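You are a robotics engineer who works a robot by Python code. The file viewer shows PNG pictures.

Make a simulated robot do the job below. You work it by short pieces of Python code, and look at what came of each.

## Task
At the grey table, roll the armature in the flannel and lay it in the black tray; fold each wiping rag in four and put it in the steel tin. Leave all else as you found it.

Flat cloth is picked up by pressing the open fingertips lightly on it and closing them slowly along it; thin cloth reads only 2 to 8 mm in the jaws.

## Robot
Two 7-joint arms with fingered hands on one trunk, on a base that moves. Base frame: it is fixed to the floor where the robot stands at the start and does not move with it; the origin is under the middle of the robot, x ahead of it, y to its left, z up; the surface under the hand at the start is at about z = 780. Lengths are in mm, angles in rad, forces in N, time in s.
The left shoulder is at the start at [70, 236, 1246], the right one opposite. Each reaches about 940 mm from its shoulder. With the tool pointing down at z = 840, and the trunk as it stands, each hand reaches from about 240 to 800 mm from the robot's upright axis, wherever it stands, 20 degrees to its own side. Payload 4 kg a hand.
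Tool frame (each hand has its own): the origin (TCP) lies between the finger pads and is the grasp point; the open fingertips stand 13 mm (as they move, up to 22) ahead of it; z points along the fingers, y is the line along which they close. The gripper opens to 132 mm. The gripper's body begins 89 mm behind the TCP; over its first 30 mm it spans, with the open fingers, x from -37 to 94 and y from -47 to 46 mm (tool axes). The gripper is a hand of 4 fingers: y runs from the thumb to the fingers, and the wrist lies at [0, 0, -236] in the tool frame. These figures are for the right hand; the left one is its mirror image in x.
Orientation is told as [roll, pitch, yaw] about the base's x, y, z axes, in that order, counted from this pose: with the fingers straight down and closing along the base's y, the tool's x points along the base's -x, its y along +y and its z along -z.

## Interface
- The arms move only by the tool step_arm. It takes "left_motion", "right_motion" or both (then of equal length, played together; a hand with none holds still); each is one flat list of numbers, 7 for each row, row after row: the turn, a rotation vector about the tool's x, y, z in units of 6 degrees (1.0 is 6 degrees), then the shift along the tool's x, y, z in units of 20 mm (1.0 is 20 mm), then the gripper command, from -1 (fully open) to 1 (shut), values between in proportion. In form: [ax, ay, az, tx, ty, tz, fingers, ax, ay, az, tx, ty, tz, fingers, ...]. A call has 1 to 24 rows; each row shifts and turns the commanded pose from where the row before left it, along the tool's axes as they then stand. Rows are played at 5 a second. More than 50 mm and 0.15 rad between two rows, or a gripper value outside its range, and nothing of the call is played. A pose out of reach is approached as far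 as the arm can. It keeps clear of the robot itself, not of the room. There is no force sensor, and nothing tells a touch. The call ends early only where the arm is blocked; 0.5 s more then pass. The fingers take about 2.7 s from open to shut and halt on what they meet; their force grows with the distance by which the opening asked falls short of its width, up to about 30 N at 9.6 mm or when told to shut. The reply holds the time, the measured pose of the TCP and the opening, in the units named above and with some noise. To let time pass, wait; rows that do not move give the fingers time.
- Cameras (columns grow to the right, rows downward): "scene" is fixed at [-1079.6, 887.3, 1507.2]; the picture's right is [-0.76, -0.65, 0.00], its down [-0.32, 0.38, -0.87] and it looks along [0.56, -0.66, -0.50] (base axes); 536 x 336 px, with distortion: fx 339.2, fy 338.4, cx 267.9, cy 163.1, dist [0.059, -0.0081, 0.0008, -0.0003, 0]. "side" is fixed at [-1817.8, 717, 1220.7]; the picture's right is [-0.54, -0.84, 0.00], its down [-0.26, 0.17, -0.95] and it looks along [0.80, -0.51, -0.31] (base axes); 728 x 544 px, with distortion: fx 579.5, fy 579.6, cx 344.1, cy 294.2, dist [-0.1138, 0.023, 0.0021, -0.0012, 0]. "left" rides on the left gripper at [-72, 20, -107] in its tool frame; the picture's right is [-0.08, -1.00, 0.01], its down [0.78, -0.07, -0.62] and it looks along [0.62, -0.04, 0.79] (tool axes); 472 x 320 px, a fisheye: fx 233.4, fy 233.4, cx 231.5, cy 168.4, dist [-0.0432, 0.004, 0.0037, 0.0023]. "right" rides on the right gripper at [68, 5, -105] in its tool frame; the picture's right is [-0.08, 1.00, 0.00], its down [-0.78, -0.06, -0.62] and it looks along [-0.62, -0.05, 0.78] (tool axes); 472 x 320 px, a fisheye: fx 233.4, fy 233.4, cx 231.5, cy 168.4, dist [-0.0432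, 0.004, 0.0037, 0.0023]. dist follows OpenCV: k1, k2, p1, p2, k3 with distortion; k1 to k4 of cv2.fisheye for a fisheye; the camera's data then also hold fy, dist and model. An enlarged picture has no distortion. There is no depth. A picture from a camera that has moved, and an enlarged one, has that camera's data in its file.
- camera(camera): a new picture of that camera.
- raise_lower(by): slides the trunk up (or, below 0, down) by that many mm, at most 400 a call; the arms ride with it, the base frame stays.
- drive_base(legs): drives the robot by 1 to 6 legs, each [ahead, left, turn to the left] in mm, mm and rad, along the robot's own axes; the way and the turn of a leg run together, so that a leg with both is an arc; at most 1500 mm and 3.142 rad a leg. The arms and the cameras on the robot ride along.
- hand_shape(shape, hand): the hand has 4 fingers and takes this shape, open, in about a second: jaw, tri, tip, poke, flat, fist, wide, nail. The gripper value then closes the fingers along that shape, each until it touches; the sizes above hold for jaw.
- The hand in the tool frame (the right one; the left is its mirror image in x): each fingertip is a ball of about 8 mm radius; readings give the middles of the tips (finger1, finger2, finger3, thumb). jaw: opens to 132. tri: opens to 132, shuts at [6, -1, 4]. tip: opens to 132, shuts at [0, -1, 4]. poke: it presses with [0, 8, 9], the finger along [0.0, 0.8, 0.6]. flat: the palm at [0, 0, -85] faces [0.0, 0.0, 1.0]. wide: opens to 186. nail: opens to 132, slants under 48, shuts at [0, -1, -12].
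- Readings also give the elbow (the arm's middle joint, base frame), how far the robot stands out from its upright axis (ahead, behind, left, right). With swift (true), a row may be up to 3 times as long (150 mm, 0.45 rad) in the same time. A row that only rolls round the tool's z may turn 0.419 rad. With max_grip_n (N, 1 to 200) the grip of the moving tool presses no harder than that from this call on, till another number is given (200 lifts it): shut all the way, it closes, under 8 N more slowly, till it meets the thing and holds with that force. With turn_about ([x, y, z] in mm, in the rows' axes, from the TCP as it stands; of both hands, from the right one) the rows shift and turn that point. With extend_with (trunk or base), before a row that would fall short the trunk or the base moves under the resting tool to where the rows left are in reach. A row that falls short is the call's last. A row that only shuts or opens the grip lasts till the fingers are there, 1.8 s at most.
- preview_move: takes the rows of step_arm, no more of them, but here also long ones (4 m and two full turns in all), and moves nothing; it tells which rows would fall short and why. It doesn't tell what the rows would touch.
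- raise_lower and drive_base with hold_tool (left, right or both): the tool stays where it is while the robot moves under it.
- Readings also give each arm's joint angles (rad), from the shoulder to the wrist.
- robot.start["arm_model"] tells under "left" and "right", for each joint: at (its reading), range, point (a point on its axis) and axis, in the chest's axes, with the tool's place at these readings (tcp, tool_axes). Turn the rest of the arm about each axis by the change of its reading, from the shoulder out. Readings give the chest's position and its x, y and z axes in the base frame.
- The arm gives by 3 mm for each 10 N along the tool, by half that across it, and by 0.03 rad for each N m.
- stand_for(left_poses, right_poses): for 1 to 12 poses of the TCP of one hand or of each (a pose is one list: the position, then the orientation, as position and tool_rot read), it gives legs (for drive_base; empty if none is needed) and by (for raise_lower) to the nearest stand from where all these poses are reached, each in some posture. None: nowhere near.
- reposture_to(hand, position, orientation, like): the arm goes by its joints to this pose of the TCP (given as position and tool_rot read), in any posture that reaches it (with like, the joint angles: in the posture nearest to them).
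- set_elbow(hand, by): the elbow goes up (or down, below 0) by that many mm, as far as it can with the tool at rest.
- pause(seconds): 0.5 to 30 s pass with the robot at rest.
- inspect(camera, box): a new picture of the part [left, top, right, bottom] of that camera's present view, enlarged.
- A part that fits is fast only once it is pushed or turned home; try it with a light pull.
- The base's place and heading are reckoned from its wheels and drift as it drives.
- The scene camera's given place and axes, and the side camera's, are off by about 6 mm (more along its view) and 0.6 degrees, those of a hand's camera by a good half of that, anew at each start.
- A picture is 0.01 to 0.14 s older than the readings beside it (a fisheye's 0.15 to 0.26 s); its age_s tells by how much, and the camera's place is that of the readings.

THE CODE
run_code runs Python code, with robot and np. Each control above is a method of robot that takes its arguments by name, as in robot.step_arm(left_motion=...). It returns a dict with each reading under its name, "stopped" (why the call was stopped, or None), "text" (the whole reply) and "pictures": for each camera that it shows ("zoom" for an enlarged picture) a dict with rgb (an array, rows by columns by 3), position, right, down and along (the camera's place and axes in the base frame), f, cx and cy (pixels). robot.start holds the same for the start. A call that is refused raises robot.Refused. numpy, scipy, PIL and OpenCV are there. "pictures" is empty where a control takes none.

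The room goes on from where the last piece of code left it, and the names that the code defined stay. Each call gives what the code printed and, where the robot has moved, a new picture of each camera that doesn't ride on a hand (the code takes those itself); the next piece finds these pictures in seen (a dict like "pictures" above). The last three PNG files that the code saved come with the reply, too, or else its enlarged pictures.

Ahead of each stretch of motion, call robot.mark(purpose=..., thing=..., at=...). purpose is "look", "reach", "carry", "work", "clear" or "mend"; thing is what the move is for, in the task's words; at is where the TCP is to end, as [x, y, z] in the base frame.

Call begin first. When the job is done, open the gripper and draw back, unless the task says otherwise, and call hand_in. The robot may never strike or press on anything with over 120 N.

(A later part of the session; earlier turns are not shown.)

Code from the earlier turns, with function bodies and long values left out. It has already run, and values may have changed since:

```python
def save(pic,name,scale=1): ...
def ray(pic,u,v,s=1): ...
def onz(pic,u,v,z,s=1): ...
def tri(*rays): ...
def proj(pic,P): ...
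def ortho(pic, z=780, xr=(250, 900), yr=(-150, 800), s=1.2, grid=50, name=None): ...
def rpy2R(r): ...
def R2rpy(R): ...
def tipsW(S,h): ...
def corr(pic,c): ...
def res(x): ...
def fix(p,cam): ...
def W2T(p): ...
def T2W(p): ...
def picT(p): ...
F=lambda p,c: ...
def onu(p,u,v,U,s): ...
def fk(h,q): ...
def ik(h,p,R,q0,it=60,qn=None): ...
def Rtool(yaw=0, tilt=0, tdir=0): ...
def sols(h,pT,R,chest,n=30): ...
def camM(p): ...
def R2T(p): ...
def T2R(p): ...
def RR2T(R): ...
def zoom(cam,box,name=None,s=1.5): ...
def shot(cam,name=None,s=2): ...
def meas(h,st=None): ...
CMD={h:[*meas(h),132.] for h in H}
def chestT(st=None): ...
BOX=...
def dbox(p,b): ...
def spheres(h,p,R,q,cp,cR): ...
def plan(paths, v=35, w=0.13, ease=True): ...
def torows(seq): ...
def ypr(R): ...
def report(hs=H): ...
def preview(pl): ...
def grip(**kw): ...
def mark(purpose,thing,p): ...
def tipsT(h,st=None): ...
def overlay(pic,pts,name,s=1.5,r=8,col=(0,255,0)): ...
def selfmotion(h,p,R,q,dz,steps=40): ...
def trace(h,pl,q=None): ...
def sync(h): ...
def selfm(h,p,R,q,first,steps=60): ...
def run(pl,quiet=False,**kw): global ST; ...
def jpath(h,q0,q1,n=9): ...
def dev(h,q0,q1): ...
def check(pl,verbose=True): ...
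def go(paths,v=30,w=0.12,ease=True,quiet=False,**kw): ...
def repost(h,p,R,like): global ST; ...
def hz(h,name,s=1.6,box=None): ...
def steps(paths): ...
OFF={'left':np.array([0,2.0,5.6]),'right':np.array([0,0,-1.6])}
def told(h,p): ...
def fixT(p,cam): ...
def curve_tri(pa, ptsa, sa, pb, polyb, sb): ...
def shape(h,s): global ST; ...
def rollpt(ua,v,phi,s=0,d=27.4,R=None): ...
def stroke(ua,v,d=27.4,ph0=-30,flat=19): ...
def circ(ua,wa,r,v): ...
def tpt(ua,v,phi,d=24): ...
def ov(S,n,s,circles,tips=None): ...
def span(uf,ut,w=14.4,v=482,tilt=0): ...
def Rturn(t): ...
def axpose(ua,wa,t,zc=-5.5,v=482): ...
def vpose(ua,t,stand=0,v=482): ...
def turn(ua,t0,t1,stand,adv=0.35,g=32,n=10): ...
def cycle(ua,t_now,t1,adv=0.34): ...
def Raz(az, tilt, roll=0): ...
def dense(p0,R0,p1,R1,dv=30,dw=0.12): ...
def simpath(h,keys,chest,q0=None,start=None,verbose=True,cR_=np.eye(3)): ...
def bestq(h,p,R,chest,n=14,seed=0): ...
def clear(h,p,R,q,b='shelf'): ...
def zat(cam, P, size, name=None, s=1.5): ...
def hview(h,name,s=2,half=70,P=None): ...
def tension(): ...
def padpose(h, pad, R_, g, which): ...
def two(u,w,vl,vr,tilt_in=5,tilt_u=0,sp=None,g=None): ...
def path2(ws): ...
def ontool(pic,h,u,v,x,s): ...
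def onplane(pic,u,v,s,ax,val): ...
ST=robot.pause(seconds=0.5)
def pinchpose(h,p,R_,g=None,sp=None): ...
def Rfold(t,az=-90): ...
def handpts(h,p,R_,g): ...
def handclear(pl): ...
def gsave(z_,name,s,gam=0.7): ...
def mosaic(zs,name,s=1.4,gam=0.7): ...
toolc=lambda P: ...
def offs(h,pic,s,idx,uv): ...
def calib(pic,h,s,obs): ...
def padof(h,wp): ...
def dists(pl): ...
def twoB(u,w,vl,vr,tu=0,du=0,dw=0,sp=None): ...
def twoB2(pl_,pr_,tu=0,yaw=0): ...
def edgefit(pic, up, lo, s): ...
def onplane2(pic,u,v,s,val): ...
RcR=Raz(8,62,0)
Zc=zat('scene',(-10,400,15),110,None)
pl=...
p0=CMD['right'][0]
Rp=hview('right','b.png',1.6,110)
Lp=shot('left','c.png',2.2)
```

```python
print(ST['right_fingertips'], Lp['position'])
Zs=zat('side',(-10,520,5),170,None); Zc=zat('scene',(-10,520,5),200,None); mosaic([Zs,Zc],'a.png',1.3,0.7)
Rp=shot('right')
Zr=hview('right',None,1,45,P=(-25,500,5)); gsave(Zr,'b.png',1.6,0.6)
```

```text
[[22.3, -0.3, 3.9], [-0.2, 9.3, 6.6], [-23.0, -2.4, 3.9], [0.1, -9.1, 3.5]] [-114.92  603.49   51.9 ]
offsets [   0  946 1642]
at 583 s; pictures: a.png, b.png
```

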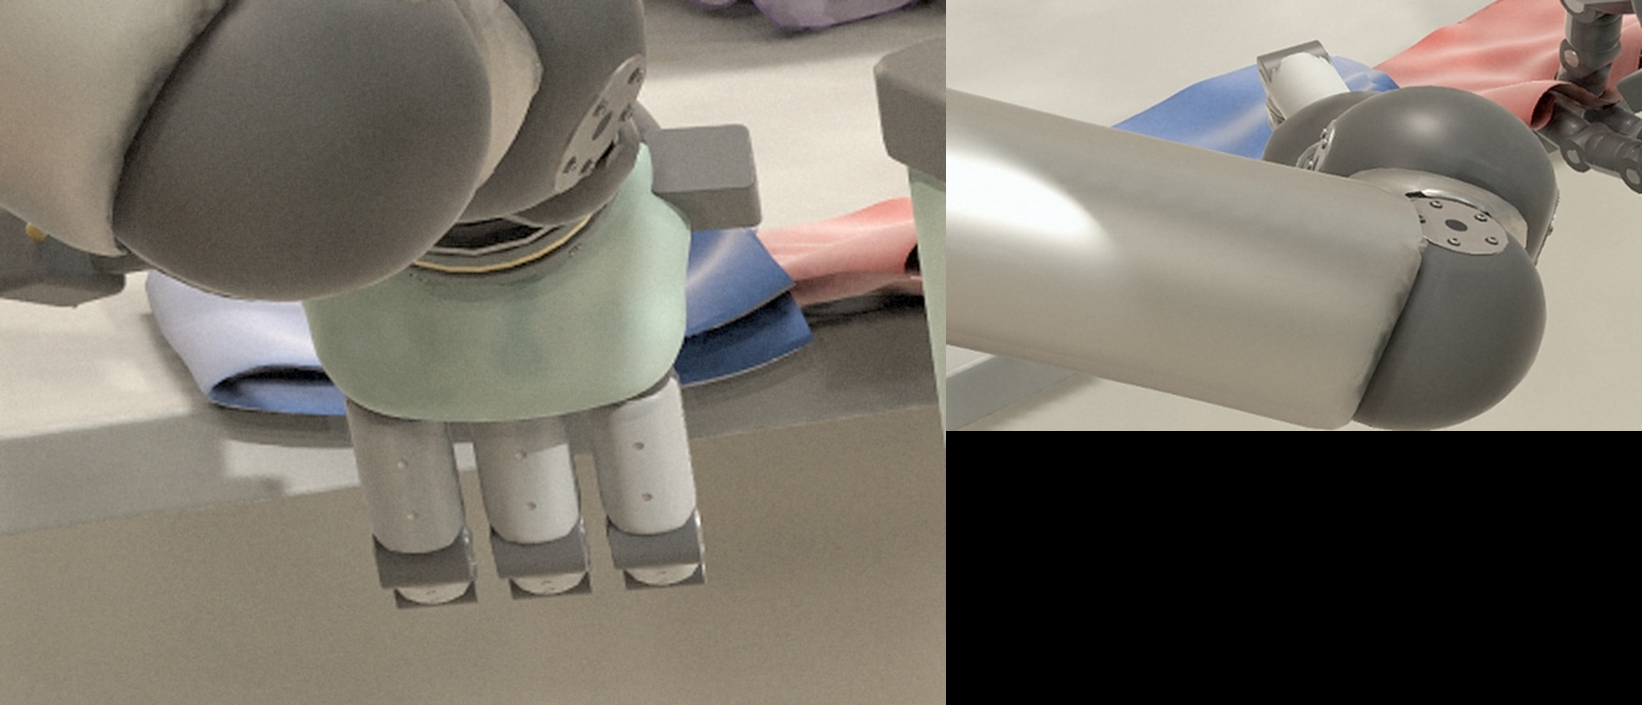

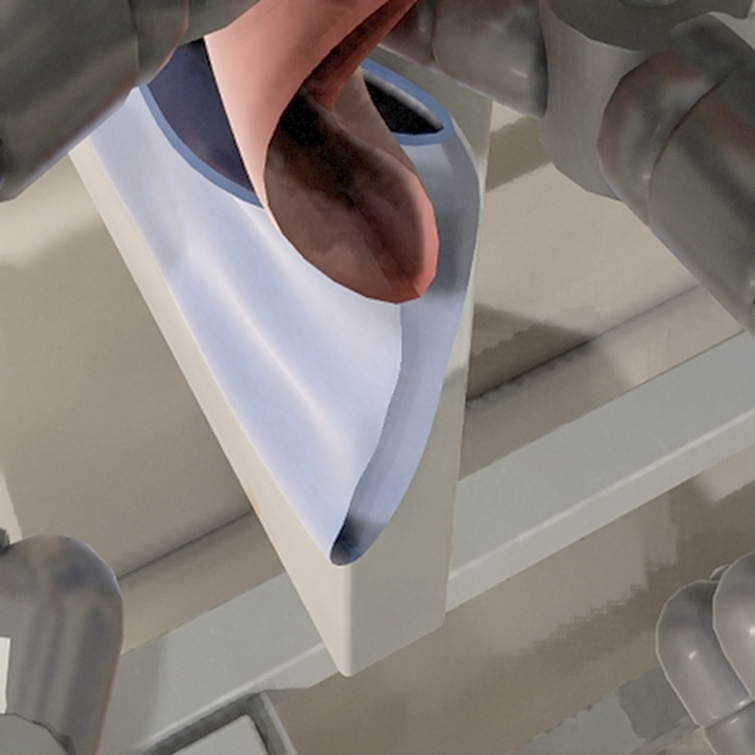

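```python
print('left',tri(ray(Zs,210,398,1.3),ray(Lp,533,62,2.2)),'\nright bottom',tri(ray(Zs,813,340,1.3),ray(Lp,528,403,2.2)),'\nright top',tri(ray(Zs,793,287,1.3),ray(Lp,553,408,2.2)))
print('bottom'); curve_tri(Lp,[(512,120),(502,200),(501,280),(510,370)],2.2,Zr,[(345,565),(385,525),(425,450),(455,350),(475,260),(480,185),(450,130)],1.6)
print('top'); curve_tri(Lp,[(550,130),(537,200),(528,280),(530,360)],2.2,Zr,[(335,545),(355,490),(385,420),(400,340),(400,300),(380,230),(262,205)],1.6)
print('left hand in right cam',offs('left',Zr,1.6,3,(58,598)))
```

```text
left (array([-30.21, 576.82,  10.02]), [4.3, 4.3]) 
right bottom (array([-26.05, 451.21,   3.58]), [1.9, 1.9]) 
right top (array([-25.98, 454.18,  14.9 ]), [0.3, 0.3])
bottom
(512, 120) [-23.5 555.8   3.3] [0.0, 0.0]
(502, 200) [-28.2 536.7   2.1] [0.0, 0.0]
(501, 280) [-33.9 516.3   3.4] [0.0, 0.0]
(510, 370) [-43.3 493.7   9.5] [0.0, 0.0]
top
(550, 130) [ 17.8 533.1  -5.7] [0.1, 0.1]
(537, 200) [-27.3 538.3  10.6] [0.0, 0.0]
(528, 280) [-31.4 516.5   9.7] [0.0, 0.0]
(530, 360) [-39.5 495.9  13.7] [0.0, 0.0]
left hand in right cam [-7.4  3.1 -4.1]
at 583 s; pictures: none, as the robot has not moved
```

```python
RcL=Raz(-12,62,0)
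W_=[((-30,515,-25),Raz(-14,63,0),62),((-17,514,-20),RcL,54),((-16,514,-8),RcL,42),((-14,514,0),RcL,28),((-13,514,3),RcL,16),((-13,514,3),RcL,5)]
pl=plan({'left':[(padpose('left',p,R_,g,1),R_,g) for p,R_,g in W_]},v=12,w=0.08); ok=check(pl); d=handclear(pl); assert ok and d>20
pl['left']+= [(pl['left'][-1][0],RcL,-18)]*2
mark('reach','folded blue wiping rag',(-10,514,12)); run(pl,max_grip_n=8); print(ST['left_fingertips'])
Lp=hview('left','a.png',1.8,110); Rp=hview('right','b.png',1.6,110)
```

```text
left rows 9 ikerr 0.001 {} q [ 0.43  0.48 -1.91  1.59  1.19 -0.67 -2.43] min margin 0.24 (J5)
hand-hand (59, 5, (10, 5)) {('left', 'table'): (np.float64(-3.4), 9, 5)}
left at [-11.2 515.3  19.4] err [-2.1 -1.3 -0.3] rot err 0.004 grip 0.0 q [0.414, 0.478, -1.902, 1.595, 1.206, -0.654, -2.452]
t 586.5
[[-23.4, 2.6, 5.3], [0.3, 9.1, 7.4], [23.3, 2.0, 5.9], [0.2, -9.6, 5.0]]
at 587 s; pictures: scene, side, a.png, b.png
```

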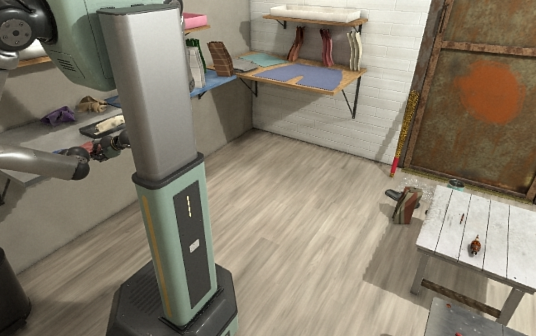

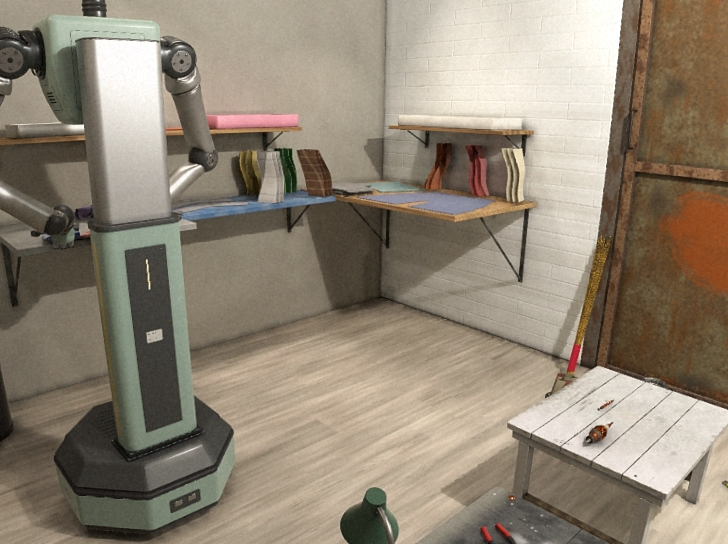

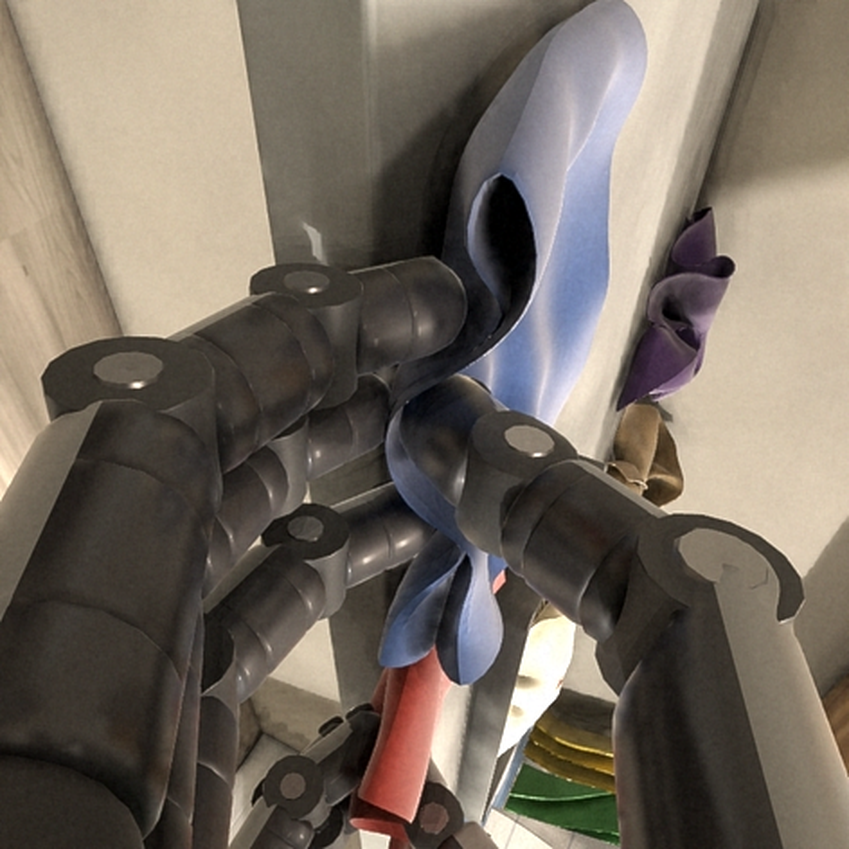

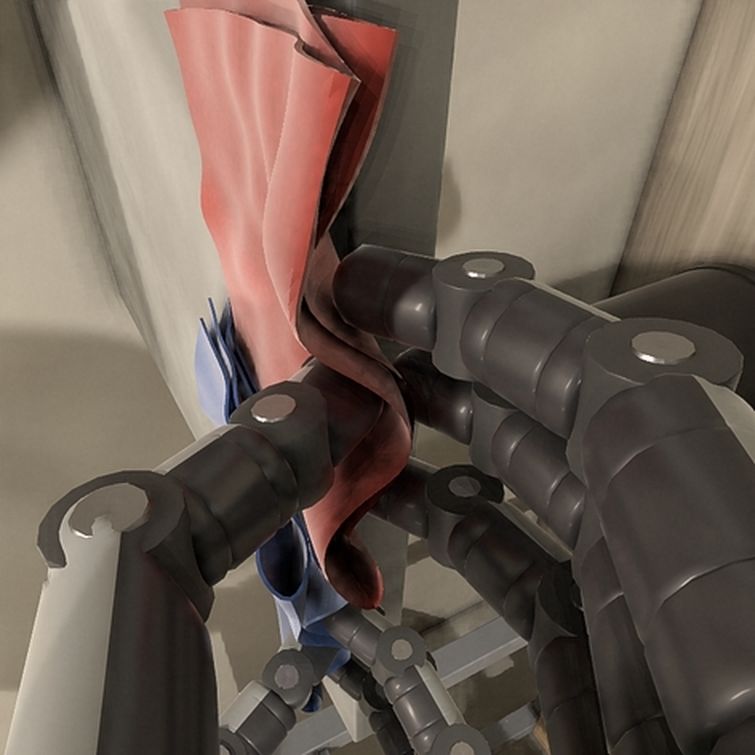

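```python
mark('carry','folded red and blue wiping rags',(350,440,390))
KL=[((4,514,45),Raz(-13,59,0)),((40,514,100),Raz(-16,54,0)),((100,513,165),Raz(-19,50,0))]
KR=[((-16,394,45),Raz(10,59,0)),((28,394,104),Raz(14,54,0)),((98,393,172),Raz(18,50,0))]
pl=plan({'left':[pinchpose('left',*k) for k in KL],'right':[pinchpose('right',*k) for k in KR]},v=18,w=0.1); ok=check(pl); d=handclear(pl); assert ok and d>20
run(pl); print(ST['left_fingertips'],ST['right_fingertips'])
Lp=shot('left','a.png',2.2); Rp=shot('right','b.png',2.2); Zs=zat('side',(110,480,120),240,None); Zc=zat('scene',(110,450,120),300,None); mosaic([Zs,Zc],'c.png',1.3,0.7)
```

```text
left rows 13 ikerr 0.001 {} q [ 0.71  0.75 -1.42  2.03  0.01 -1.02 -1.91] min margin 0.28 (J5)
right rows 13 ikerr 0.001 {} q [ 0.61  0.75 -1.33  2.05  0.04 -1.03 -2.  ] min margin 0.20 (J5)
hand-hand (59, 0, (11, 5)) {('left', 'table'): (np.float64(-3.3), 0, 5), ('right', 'table'): (np.float64(21.2), 1, 10)}
left at [ 97.2 515.2 171.5] err [-1.9 -1.8 -0.8] rot err 0.006 grip 0.0 q [0.696, 0.749, -1.435, 2.051, 0.073, -1.038, -1.963]
right at [ 95.2 390.9 172.5] err [-0.7 -1.8  0.2] rot err 0.004 grip 0.0 q [0.623, 0.771, -1.36, 2.068, 0.082, -1.031, -2.016]
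t 590.2
[[-22.6, 0.5, 4.8], [-0.2, 11.3, 8.4], [22.4, 0.1, 4.3], [-0.1, -6.4, 5.2]] [[22.3, -0.3, 3.9], [0.3, 9.2, 7.6], [-23.0, -2.4, 3.9], [0.1, -9.1, 3.5]]
offsets [   0  946 1642]
at 591 s; pictures: scene, side, a.png, b.png, c.png
```

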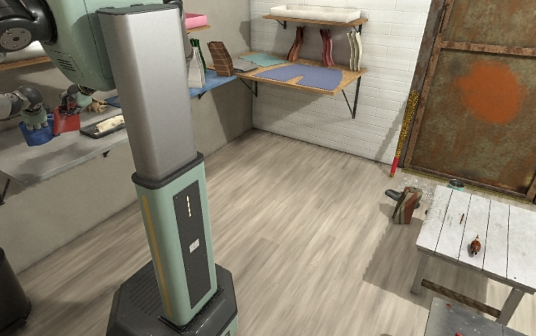

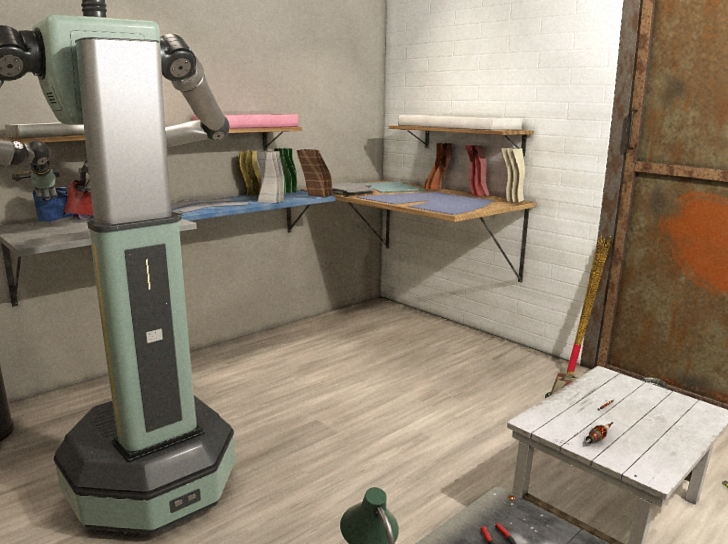

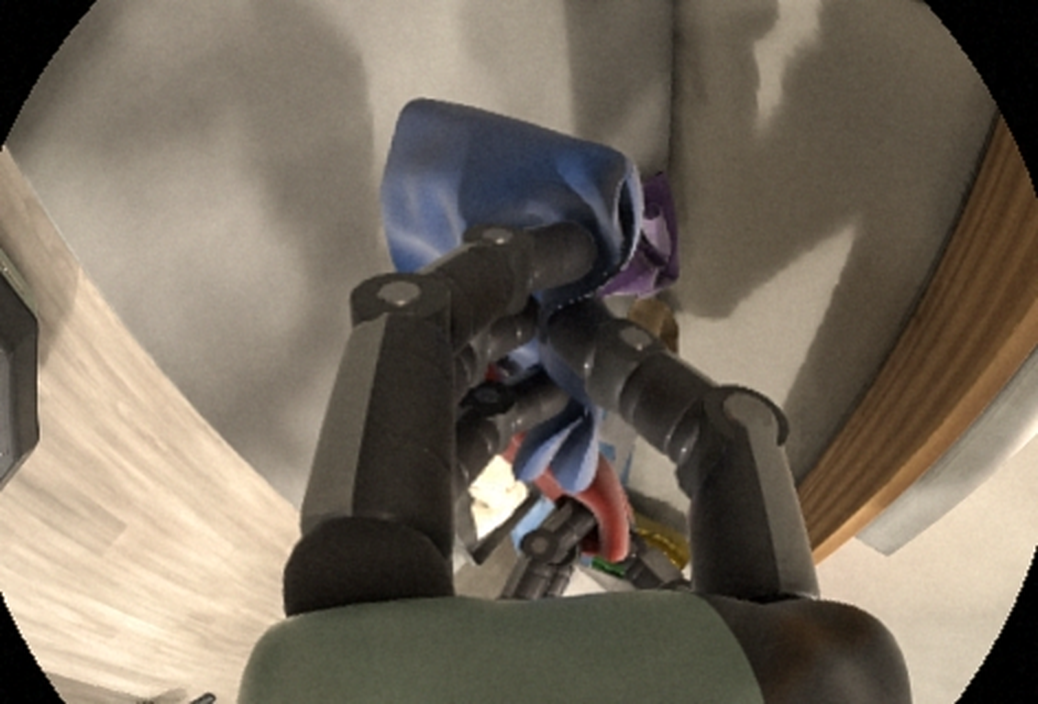

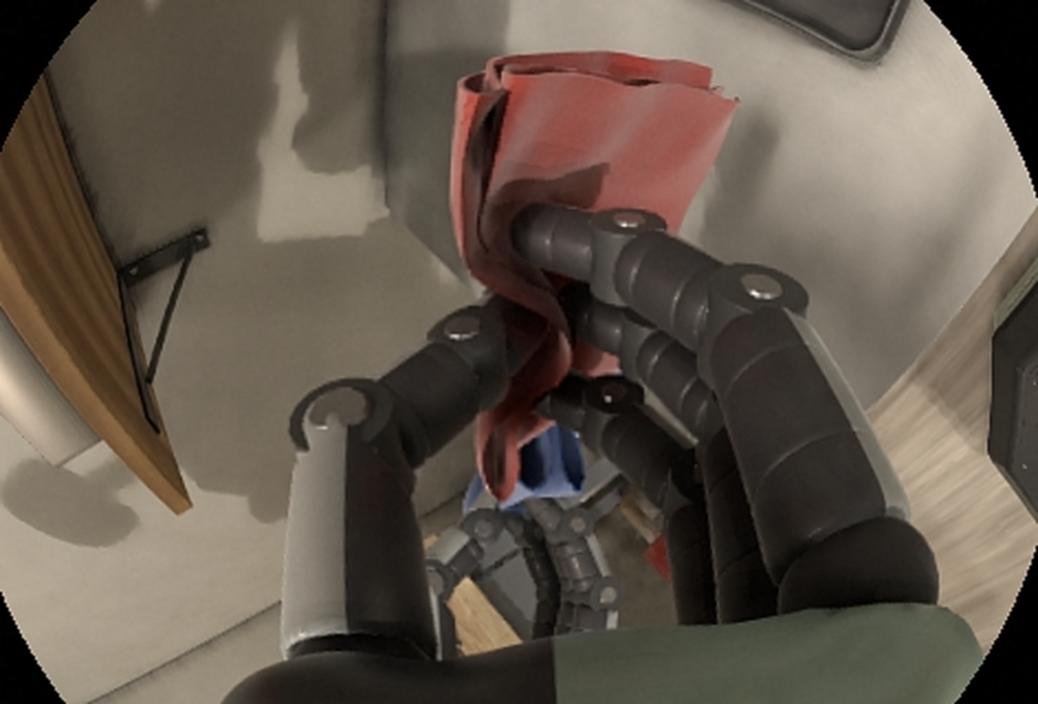

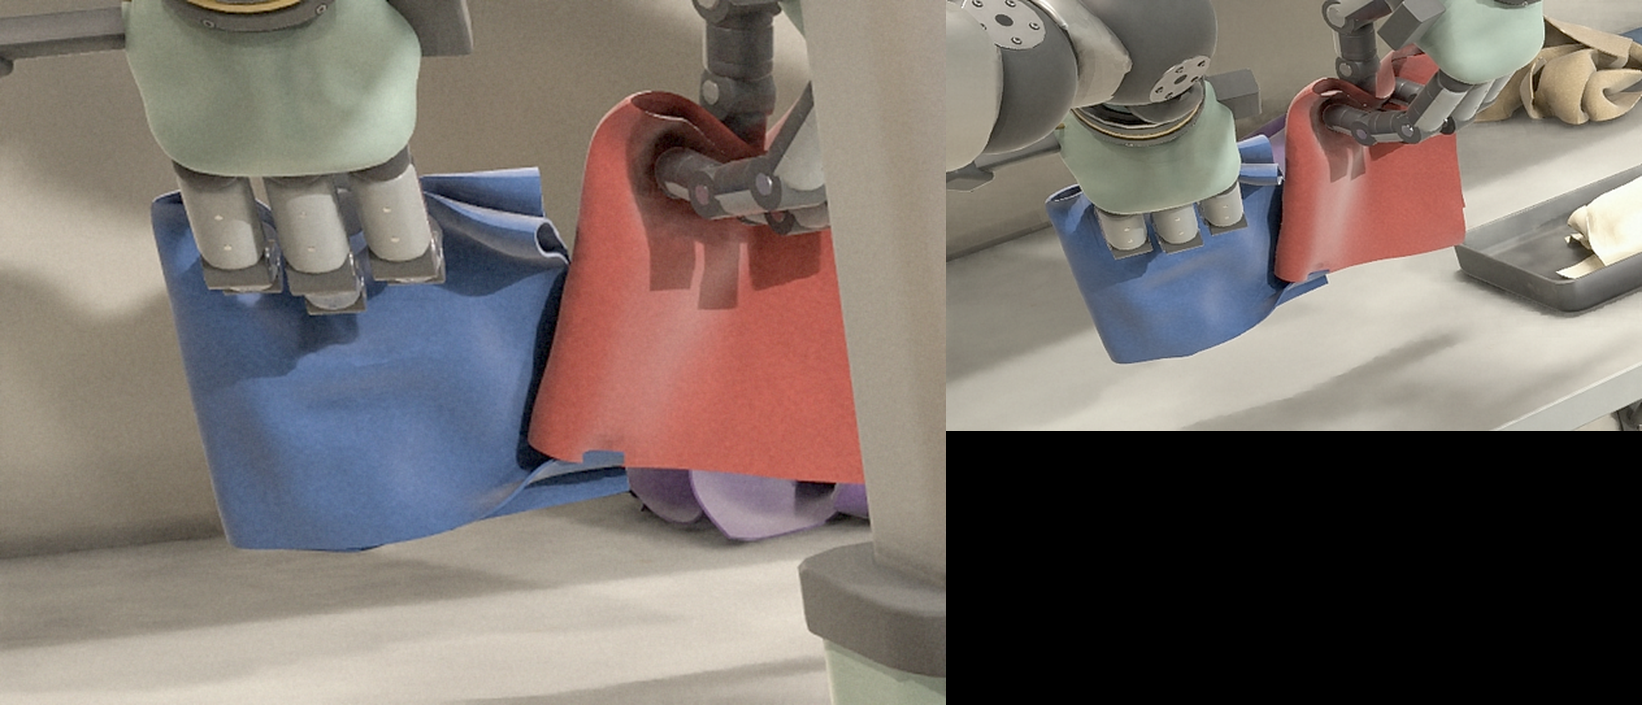

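```python
KL=[((160,505,300),Raz(-21,52,0)),((185,495,460),Raz(-22,58,0)),((245,485,532),Raz(-22,60,0)),((375,475,525),Raz(-20,56,0))]
KR=[((160,385,299),Raz(21,52,0)),((185,375,458),Raz(22,58,0)),((245,365,529),Raz(22,60,0)),((375,355,522),Raz(20,56,0))]
pl=plan({'left':[pinchpose('left',*k) for k in KL],'right':[pinchpose('right',*k) for k in KR]},v=30,w=0.1); ok=check(pl); d=handclear(pl); preview(pl); assert ok and d>20
mark('carry','folded red and blue wiping rags',(350,415,390)); run(pl)
Lp=shot('left','a.png',2.2); Rp=shot('right','b.png',2.2); Zs=zat('side',(370,480,430),300,'c.png',1.3)
```

```text
left rows 20 ikerr 0.000 {} q [ 1.45  0.28 -0.92  1.2  -1.06 -0.69 -1.51] min margin 0.03 (J5)
right rows 20 ikerr 0.000 {} q [ 1.35  0.42 -0.77  1.29 -1.11 -0.67 -1.61] min margin 0.05 (J5)
hand-hand (62, 0, (10, 5)) {}
every row is in reach
left at [370.8 475.9 531.7] err [-3.1 -3.2 -0.2] rot err 0.004 grip 0.0 q [1.602, 0.346, -1.204, 1.269, -1.012, -0.534, -1.29]
right at [372.4 352.3 521.7] err [-0.3 -2.2 -0.2] rot err 0.003 grip 0.0 q [1.461, 0.504, -1.0, 1.346, -1.056, -0.538, -1.457]
t 595.9
at 597 s; pictures: scene, side, a.png, b.png, c.png
```

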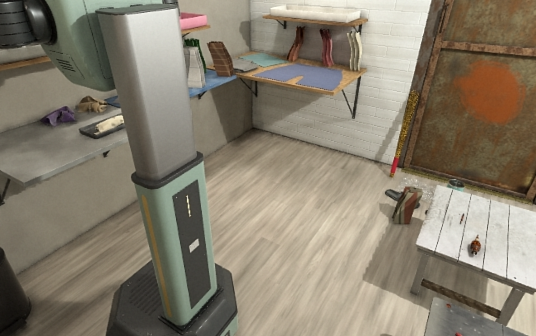

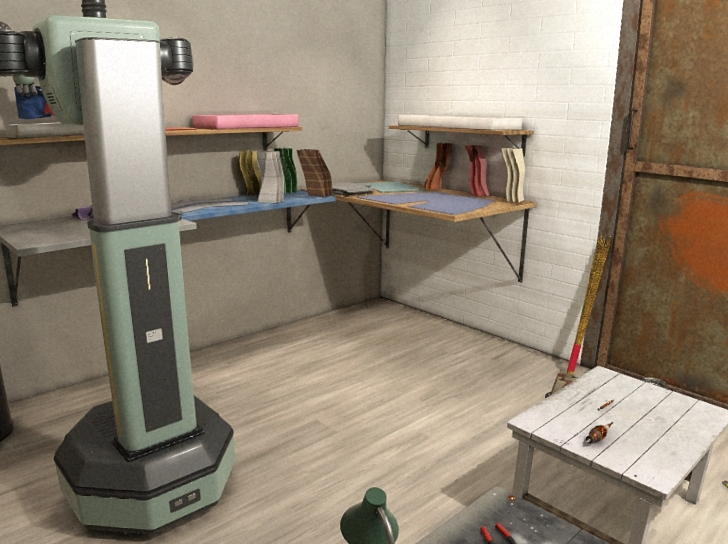

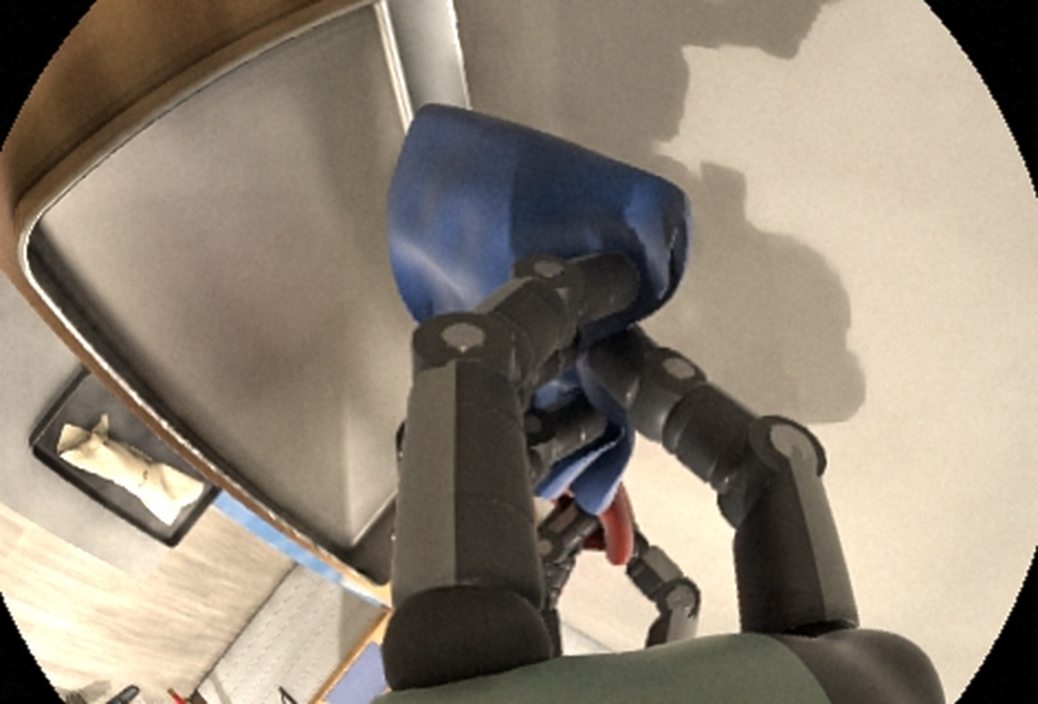

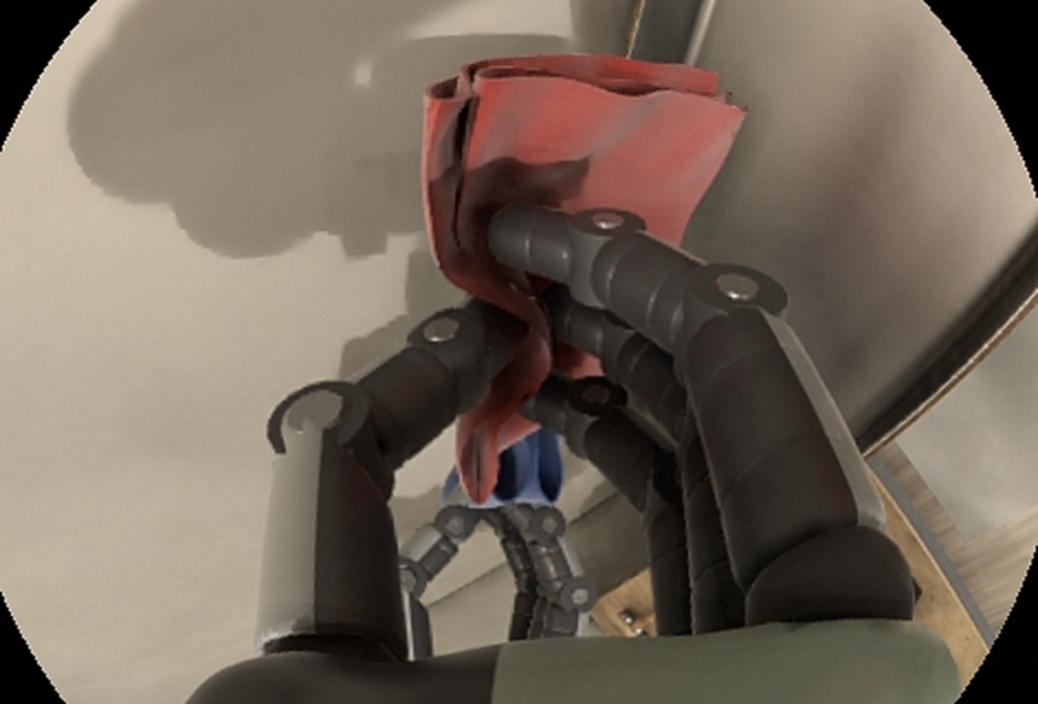

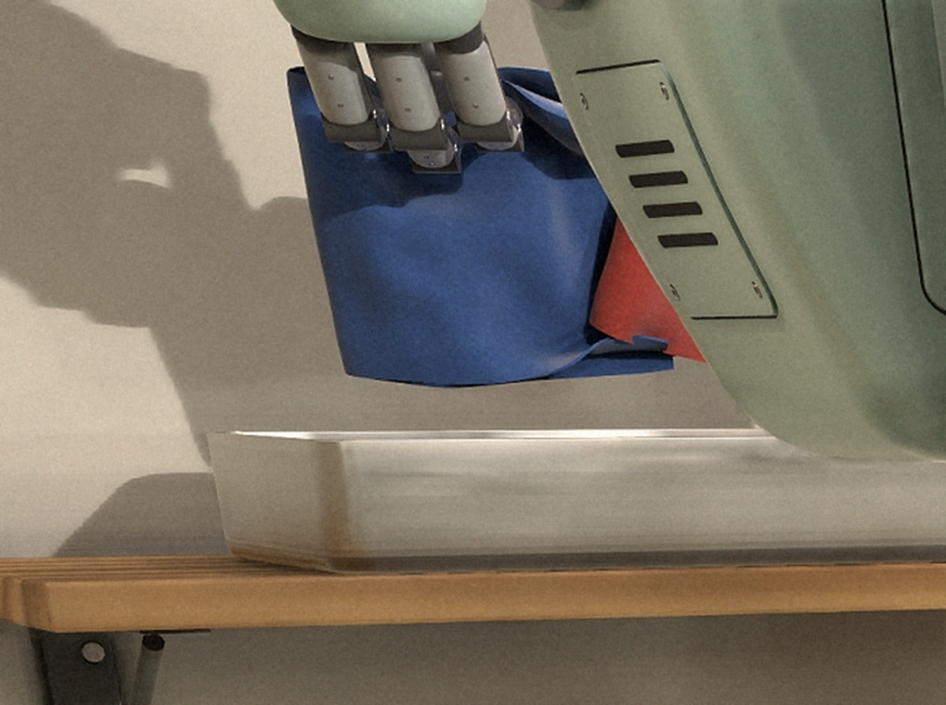

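```python
print('L rim',[onz(Lp,u,v,399,2.2).round().tolist() for u,v in [(100,150),(250,55),(20,245),(90,355),(220,480),(370,578),(453,10),(468,100)]])
print('L floor back',[onz(Lp,u,v,353,2.2).round().tolist() for u,v in [(378,8),(405,120),(348,545),(50,215)]])
print('R rim',[onz(Rp,u,v,399,2.2).round().tolist() for u,v in [(640,5),(630,55),(1030,270),(950,375),(865,452)]],'floor back',[onz(Rp,u,v,353,2.2).round().tolist() for u,v in [(712,5),(695,62)]])
print('blue bottom-left',tri(ray(Lp,420,106,2.2),ray(Zs,346,375,1.3)))
print('blue bottom'); curve_tri(Lp,[(400,150),(390,200),(393,270),(412,315)],2.2,Zs,[(346,375),(400,384),(455,386),(540,378),(600,372),(672,368)],1.3)
print('red corner (at 110 from pad)',[ (lambda o,d:(o+d*t).round().tolist())(*ray(Rp,745,110,2.2)) for t in (150,170,190)])
print(tipsT('left')-OFF['left'])
```

```text
L rim [[324.0, 553.0, 399.0], [381.0, 551.0, 399.0], [289.0, 548.0, 399.0], [283.0, 504.0, 399.0], [282.0, 418.0, 399.0], [286.0, 243.0, 399.0], [481.0, 530.0, 399.0], [480.0, 482.0, 399.0]]
L floor back [[479.0, 535.0, 353.0], [477.0, 466.0, 353.0], [294.0, 215.0, 353.0], [301.0, 539.0, 353.0]]
R rim [[470.0, 300.0, 399.0], [468.0, 326.0, 399.0], [286.0, 293.0, 399.0], [281.0, 344.0, 399.0], [280.0, 400.0, 399.0]] floor back [[465.0, 294.0, 353.0], [464.0, 328.0, 353.0]]
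blue bottom-left (array([425.26, 511.63, 423.55]), [4.6, 4.6])
blue bottom
(400, 150) [415.2 491.7 418.2] [0.1, 0.1]
(390, 200) [403.4 475.2 418.3] [0.2, 0.2]
(393, 270) [391.3 449.5 421.4] [0.2, 0.2]
(412, 315) [390.5 424.  423.7] [0.2, 0.2]
red corner (at 110 from pad) [[378.0, 302.0, 451.0], [387.0, 308.0, 434.0], [395.0, 314.0, 417.0]]
[[382.05 493.86 523.05]
 [371.46 473.91 512.04]
 [366.34 451.69 523.57]
 [378.21 471.29 528.5 ]]
at 597 s; pictures: none, as the robot has not moved
```

```python
import inspect
print(BOX); print(OFF)
report()
L=shot('left'); R_c=shot('right'); mosaic([L,R_c],'a.png',1.8)
z1=zat('scene',(380,420,440),480); z2=zat('side',(380,450,440),480); mosaic([z1,z2],'b.png',1.4)
```

```text
{'shelf': ([270, -900, 332], [520, 720, 351]), 'tin': ([274, 205, 350], [467, 567, 400]), 'wall': ([514, -900, -800], [900, 2000, 1500]), 'table': ([0, 0, -25], [514, 665, 0]), 'tray': ([86, 13, 0], [218, 316, 24])}
{'left': array([0. , 2. , 5.6]), 'right': array([ 0. ,  0. , -1.6])}
left at [370.8 475.9 531.7] err [-3.1 -3.2 -0.2] rot err 0.004 grip 0.0 q [1.602, 0.346, -1.204, 1.269, -1.012, -0.534, -1.29]
right at [372.4 352.3 521.7] err [-0.3 -2.2 -0.2] rot err 0.003 grip 0.0 q [1.461, 0.504, -1.0, 1.346, -1.056, -0.538, -1.457]
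offsets [   0  849 1698]
offsets [   0  750 1769]
at 597 s; pictures: a.png, b.png
```

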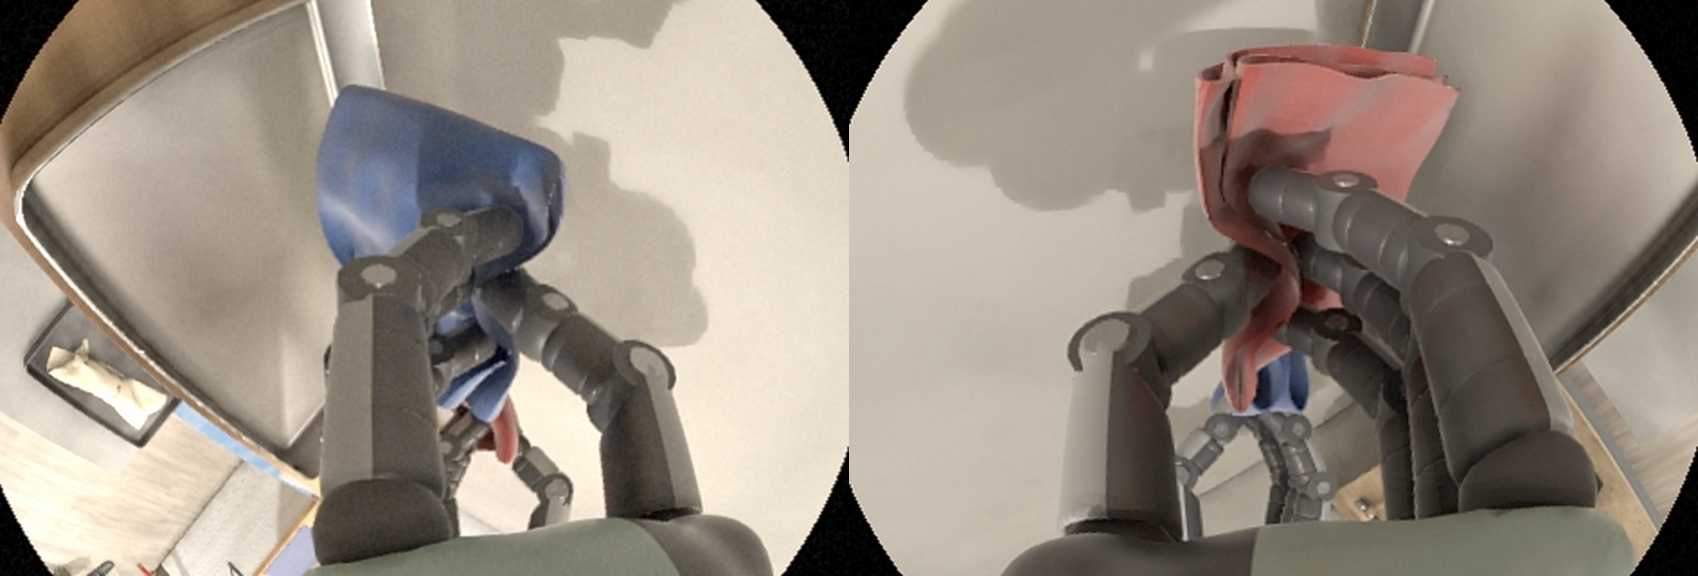

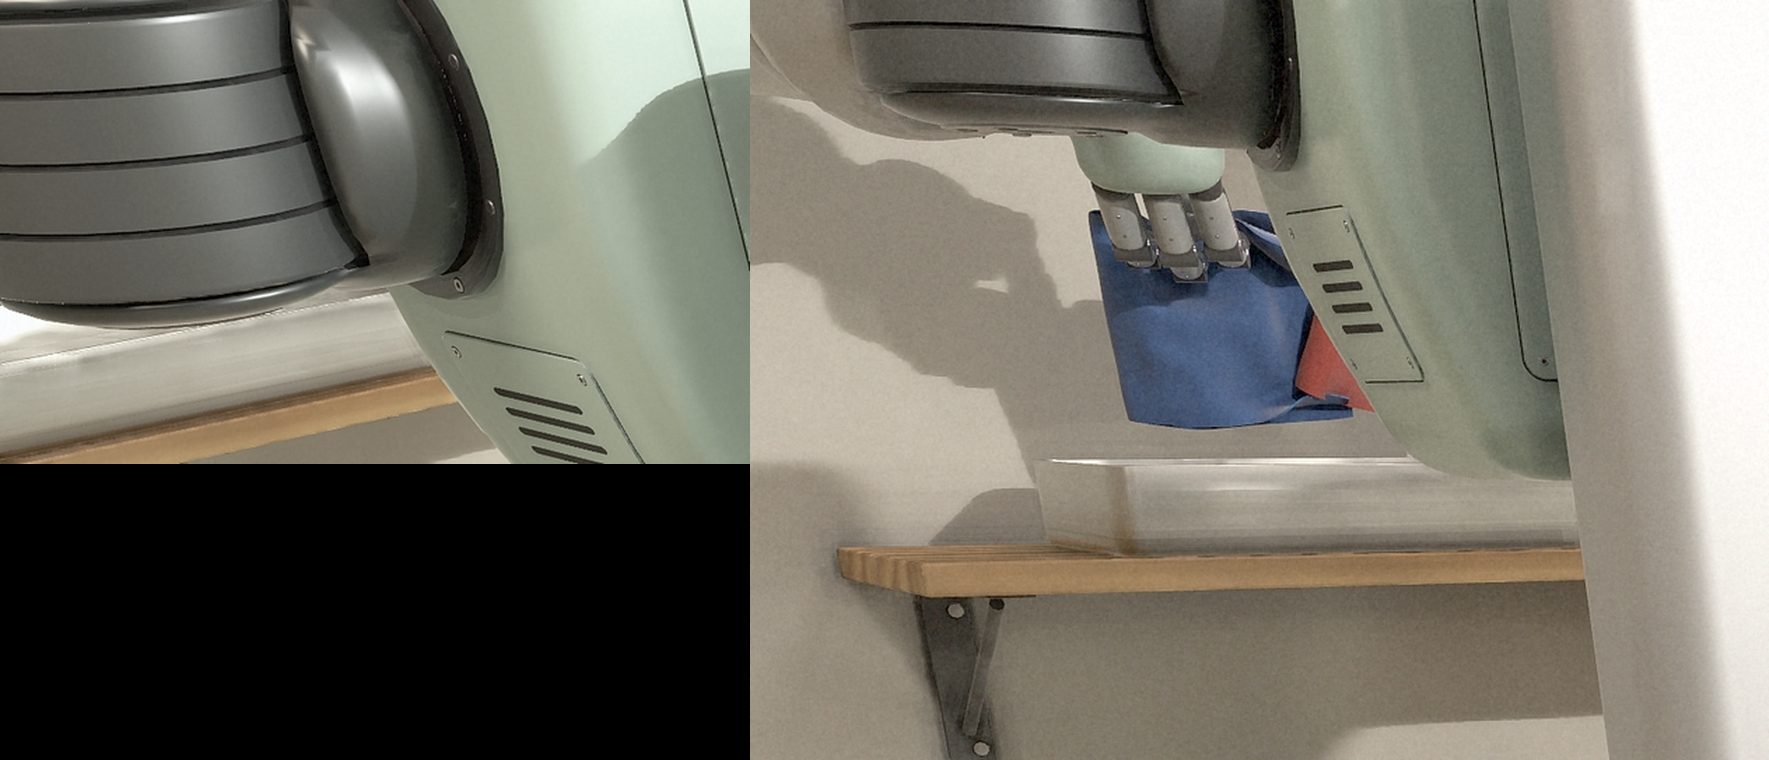

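```python
BOX0=dict(BOX)
def tinwalls(on=True):
    for k in list(BOX): 
        if k.startswith('tin'): del BOX[k]
    if on: BOX.update({'tinF':([274,205,350],[287,567,400]),'tinB':([466,205,350],[484,567,400]),'tinL':([274,546,350],[484,567,400]),'tinR':([274,205,350],[484,218,400])})
    else: BOX['tin']=([274,205,350],[484,567,400])
tinwalls(True)
def laypair(seq,vl=467,vr=347):
    P={'left':[],'right':[]}
    for u,w,t,sp in seq:
        P['left'].append(pinchpose('left',(u,vl,w+2),Raz(-20,t,0),None,sp)); P['right'].append(pinchpose('right',(u,vr,w),Raz(20,t,0),None,sp))
    return P
seq=[(398,495,55,22),(402,466,52,16),(396,451,48,12),(380,431,43,12),(364,408,37,12),(354,392,32,10)]
pl=plan(laypair(seq),v=20,w=0.08); print(check(pl)); handclear(pl); preview(pl)
```

```text
left rows 13 ikerr 0.001 {} q [ 1.6   0.08 -1.27  0.75 -1.24 -0.35 -1.38] min margin 0.23 (J5)
right rows 13 ikerr 0.001 {'tinF': (45, 'palm', 13)} q [ 1.49  0.3  -1.1   0.92 -1.3  -0.44 -1.5 ] min margin 0.16 (J5)
True
hand-hand (62, 0, (10, 5)) {('left', 'tinF'): (np.float64(3.7), 13, 12), ('right', 'tinF'): (np.float64(1.9), 13, 7)}
every row is in reach
at 597 s; pictures: scene, side
```

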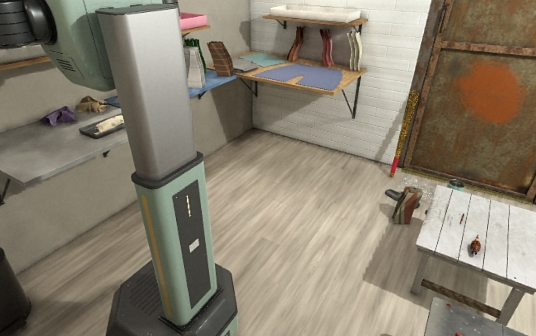

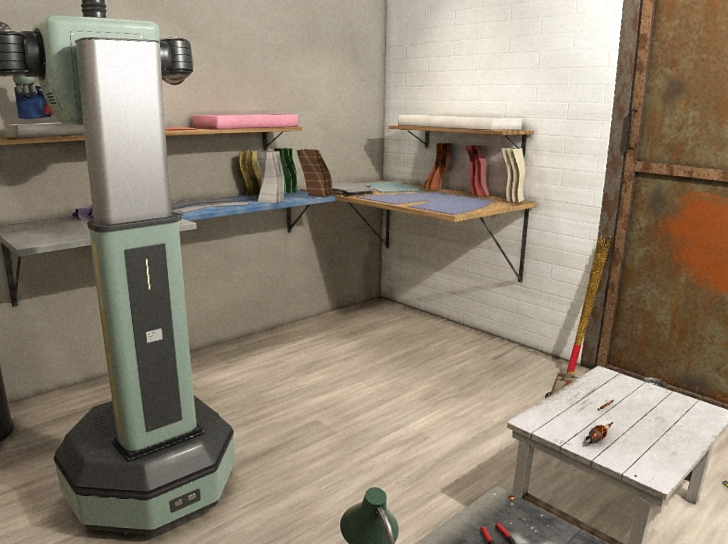

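```python
mark('carry','folded red and blue rags into the steel tin',(358,407,394))
seq=[(398,495,55,22),(402,466,52,16),(396,451,48,12),(382,433,43,12)]
go(laypair(seq),v=20,w=0.08)
L=shot('left'); R_c=shot('right'); mosaic([L,R_c],'a.png',1.8)
z2=zat('side',(380,450,420),380); gsave(z2,'b.png',1.3)
```

```text
left rows 8 ikerr 0.001 {} q [ 1.58  0.19 -1.26  0.93 -1.08 -0.41 -1.38] min margin 0.39 (J5)
right rows 8 ikerr 0.001 {} q [ 1.47  0.38 -1.07  1.05 -1.14 -0.47 -1.53] min margin 0.33 (J5)
left at [377.7 467.9 443.7] err [-3.7 -3.   1.1] rot err 0.004 grip 0.0 q [1.581, 0.197, -1.253, 0.976, -1.098, -0.431, -1.351]
right at [379.7 344.8 434.1] err [-0.6 -1.9  0.5] rot err 0.004 grip 0.0 q [1.468, 0.398, -1.068, 1.086, -1.152, -0.468, -1.513]
t 599.3
offsets [   0  849 1698]
at 599 s; pictures: scene, side, a.png, b.png
```

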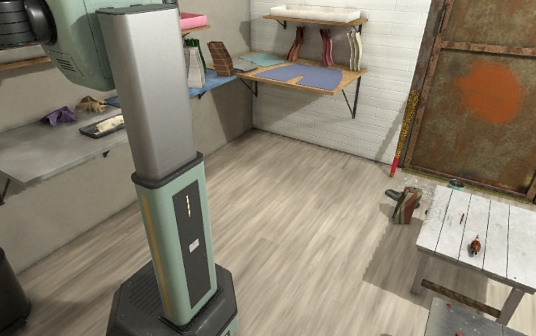

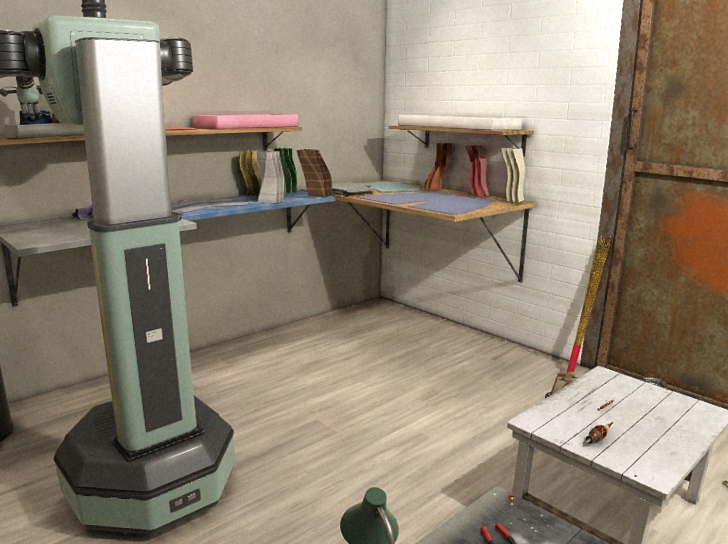

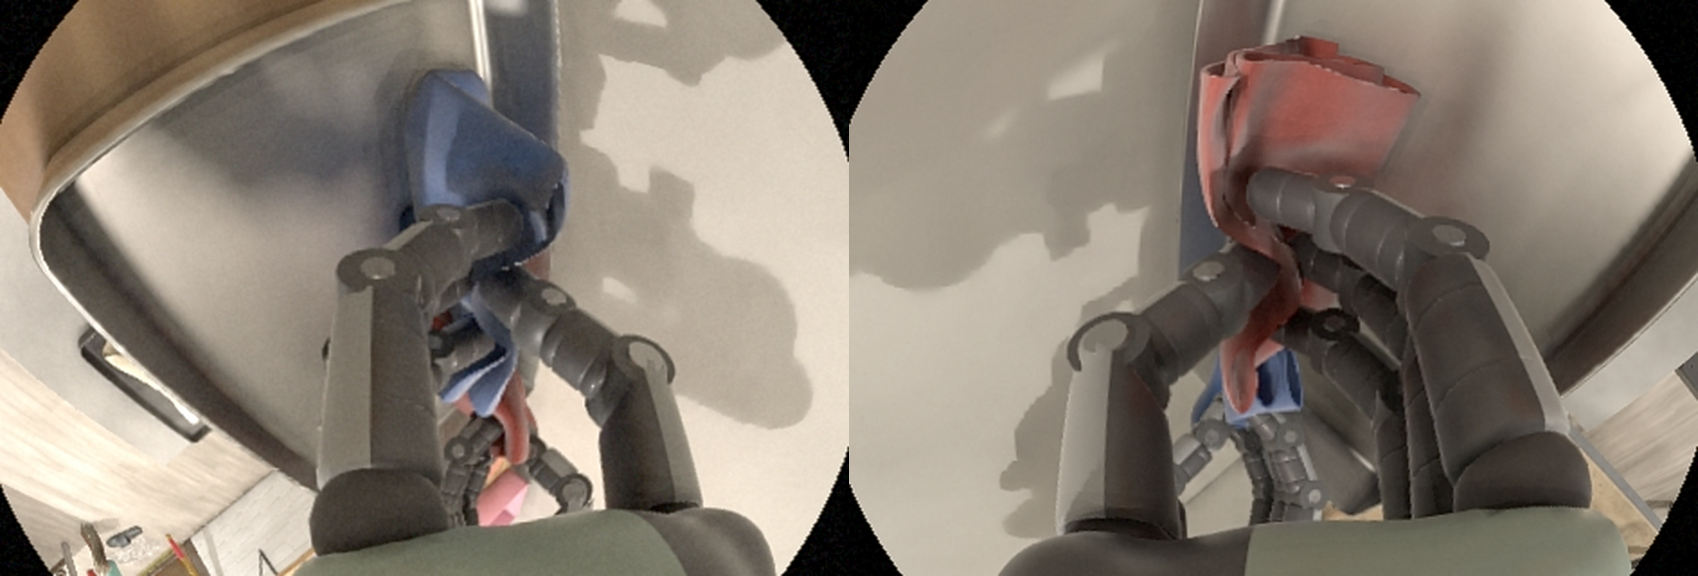

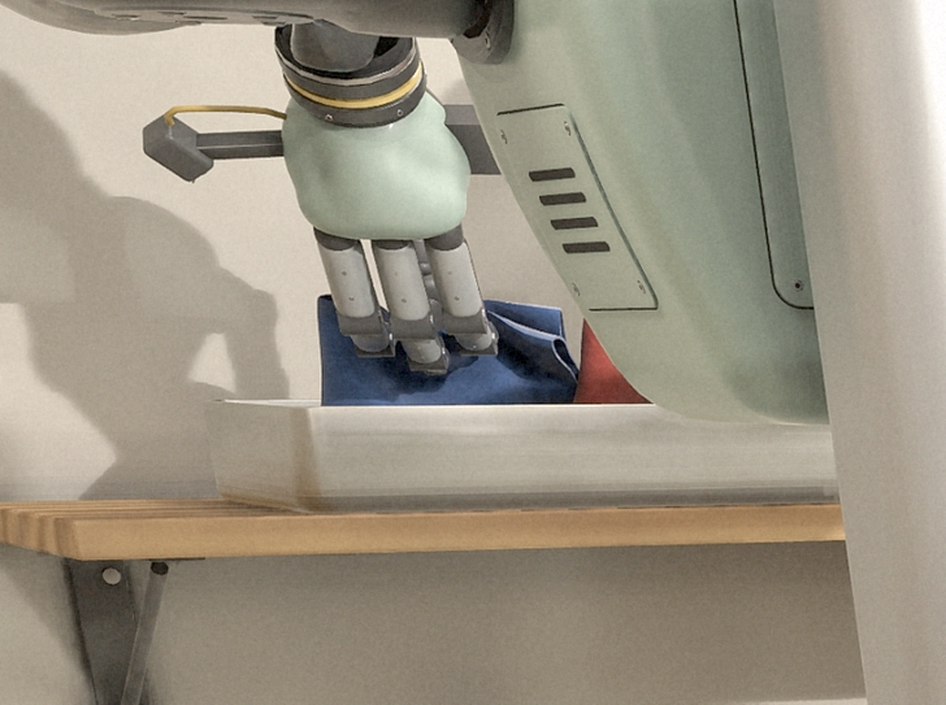

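```python
zl=zoom('left',[190,20,330,170]); zr=zoom('right',[170,10,330,170]); mosaic([zl,zr],'a.png',1.7,0.6)
for px in [(428,70),(478,75),(400,215)]: print('L',onz(L,px[0],px[1],356,1.8).round())
for px in [(1300-849,38),(1420-849,93),(1340-849,42)]: print('R',onz(R_c,px[0],px[1],356,1.8).round())
```

```text
offsets [   0  802 1604]
L [438. 505. 356.]
L [470. 492. 356.]
L [404. 442. 356.]
R [447. 302. 356.]
R [386. 301. 356.]
R [427. 296. 356.]
at 599 s; pictures: a.png
```

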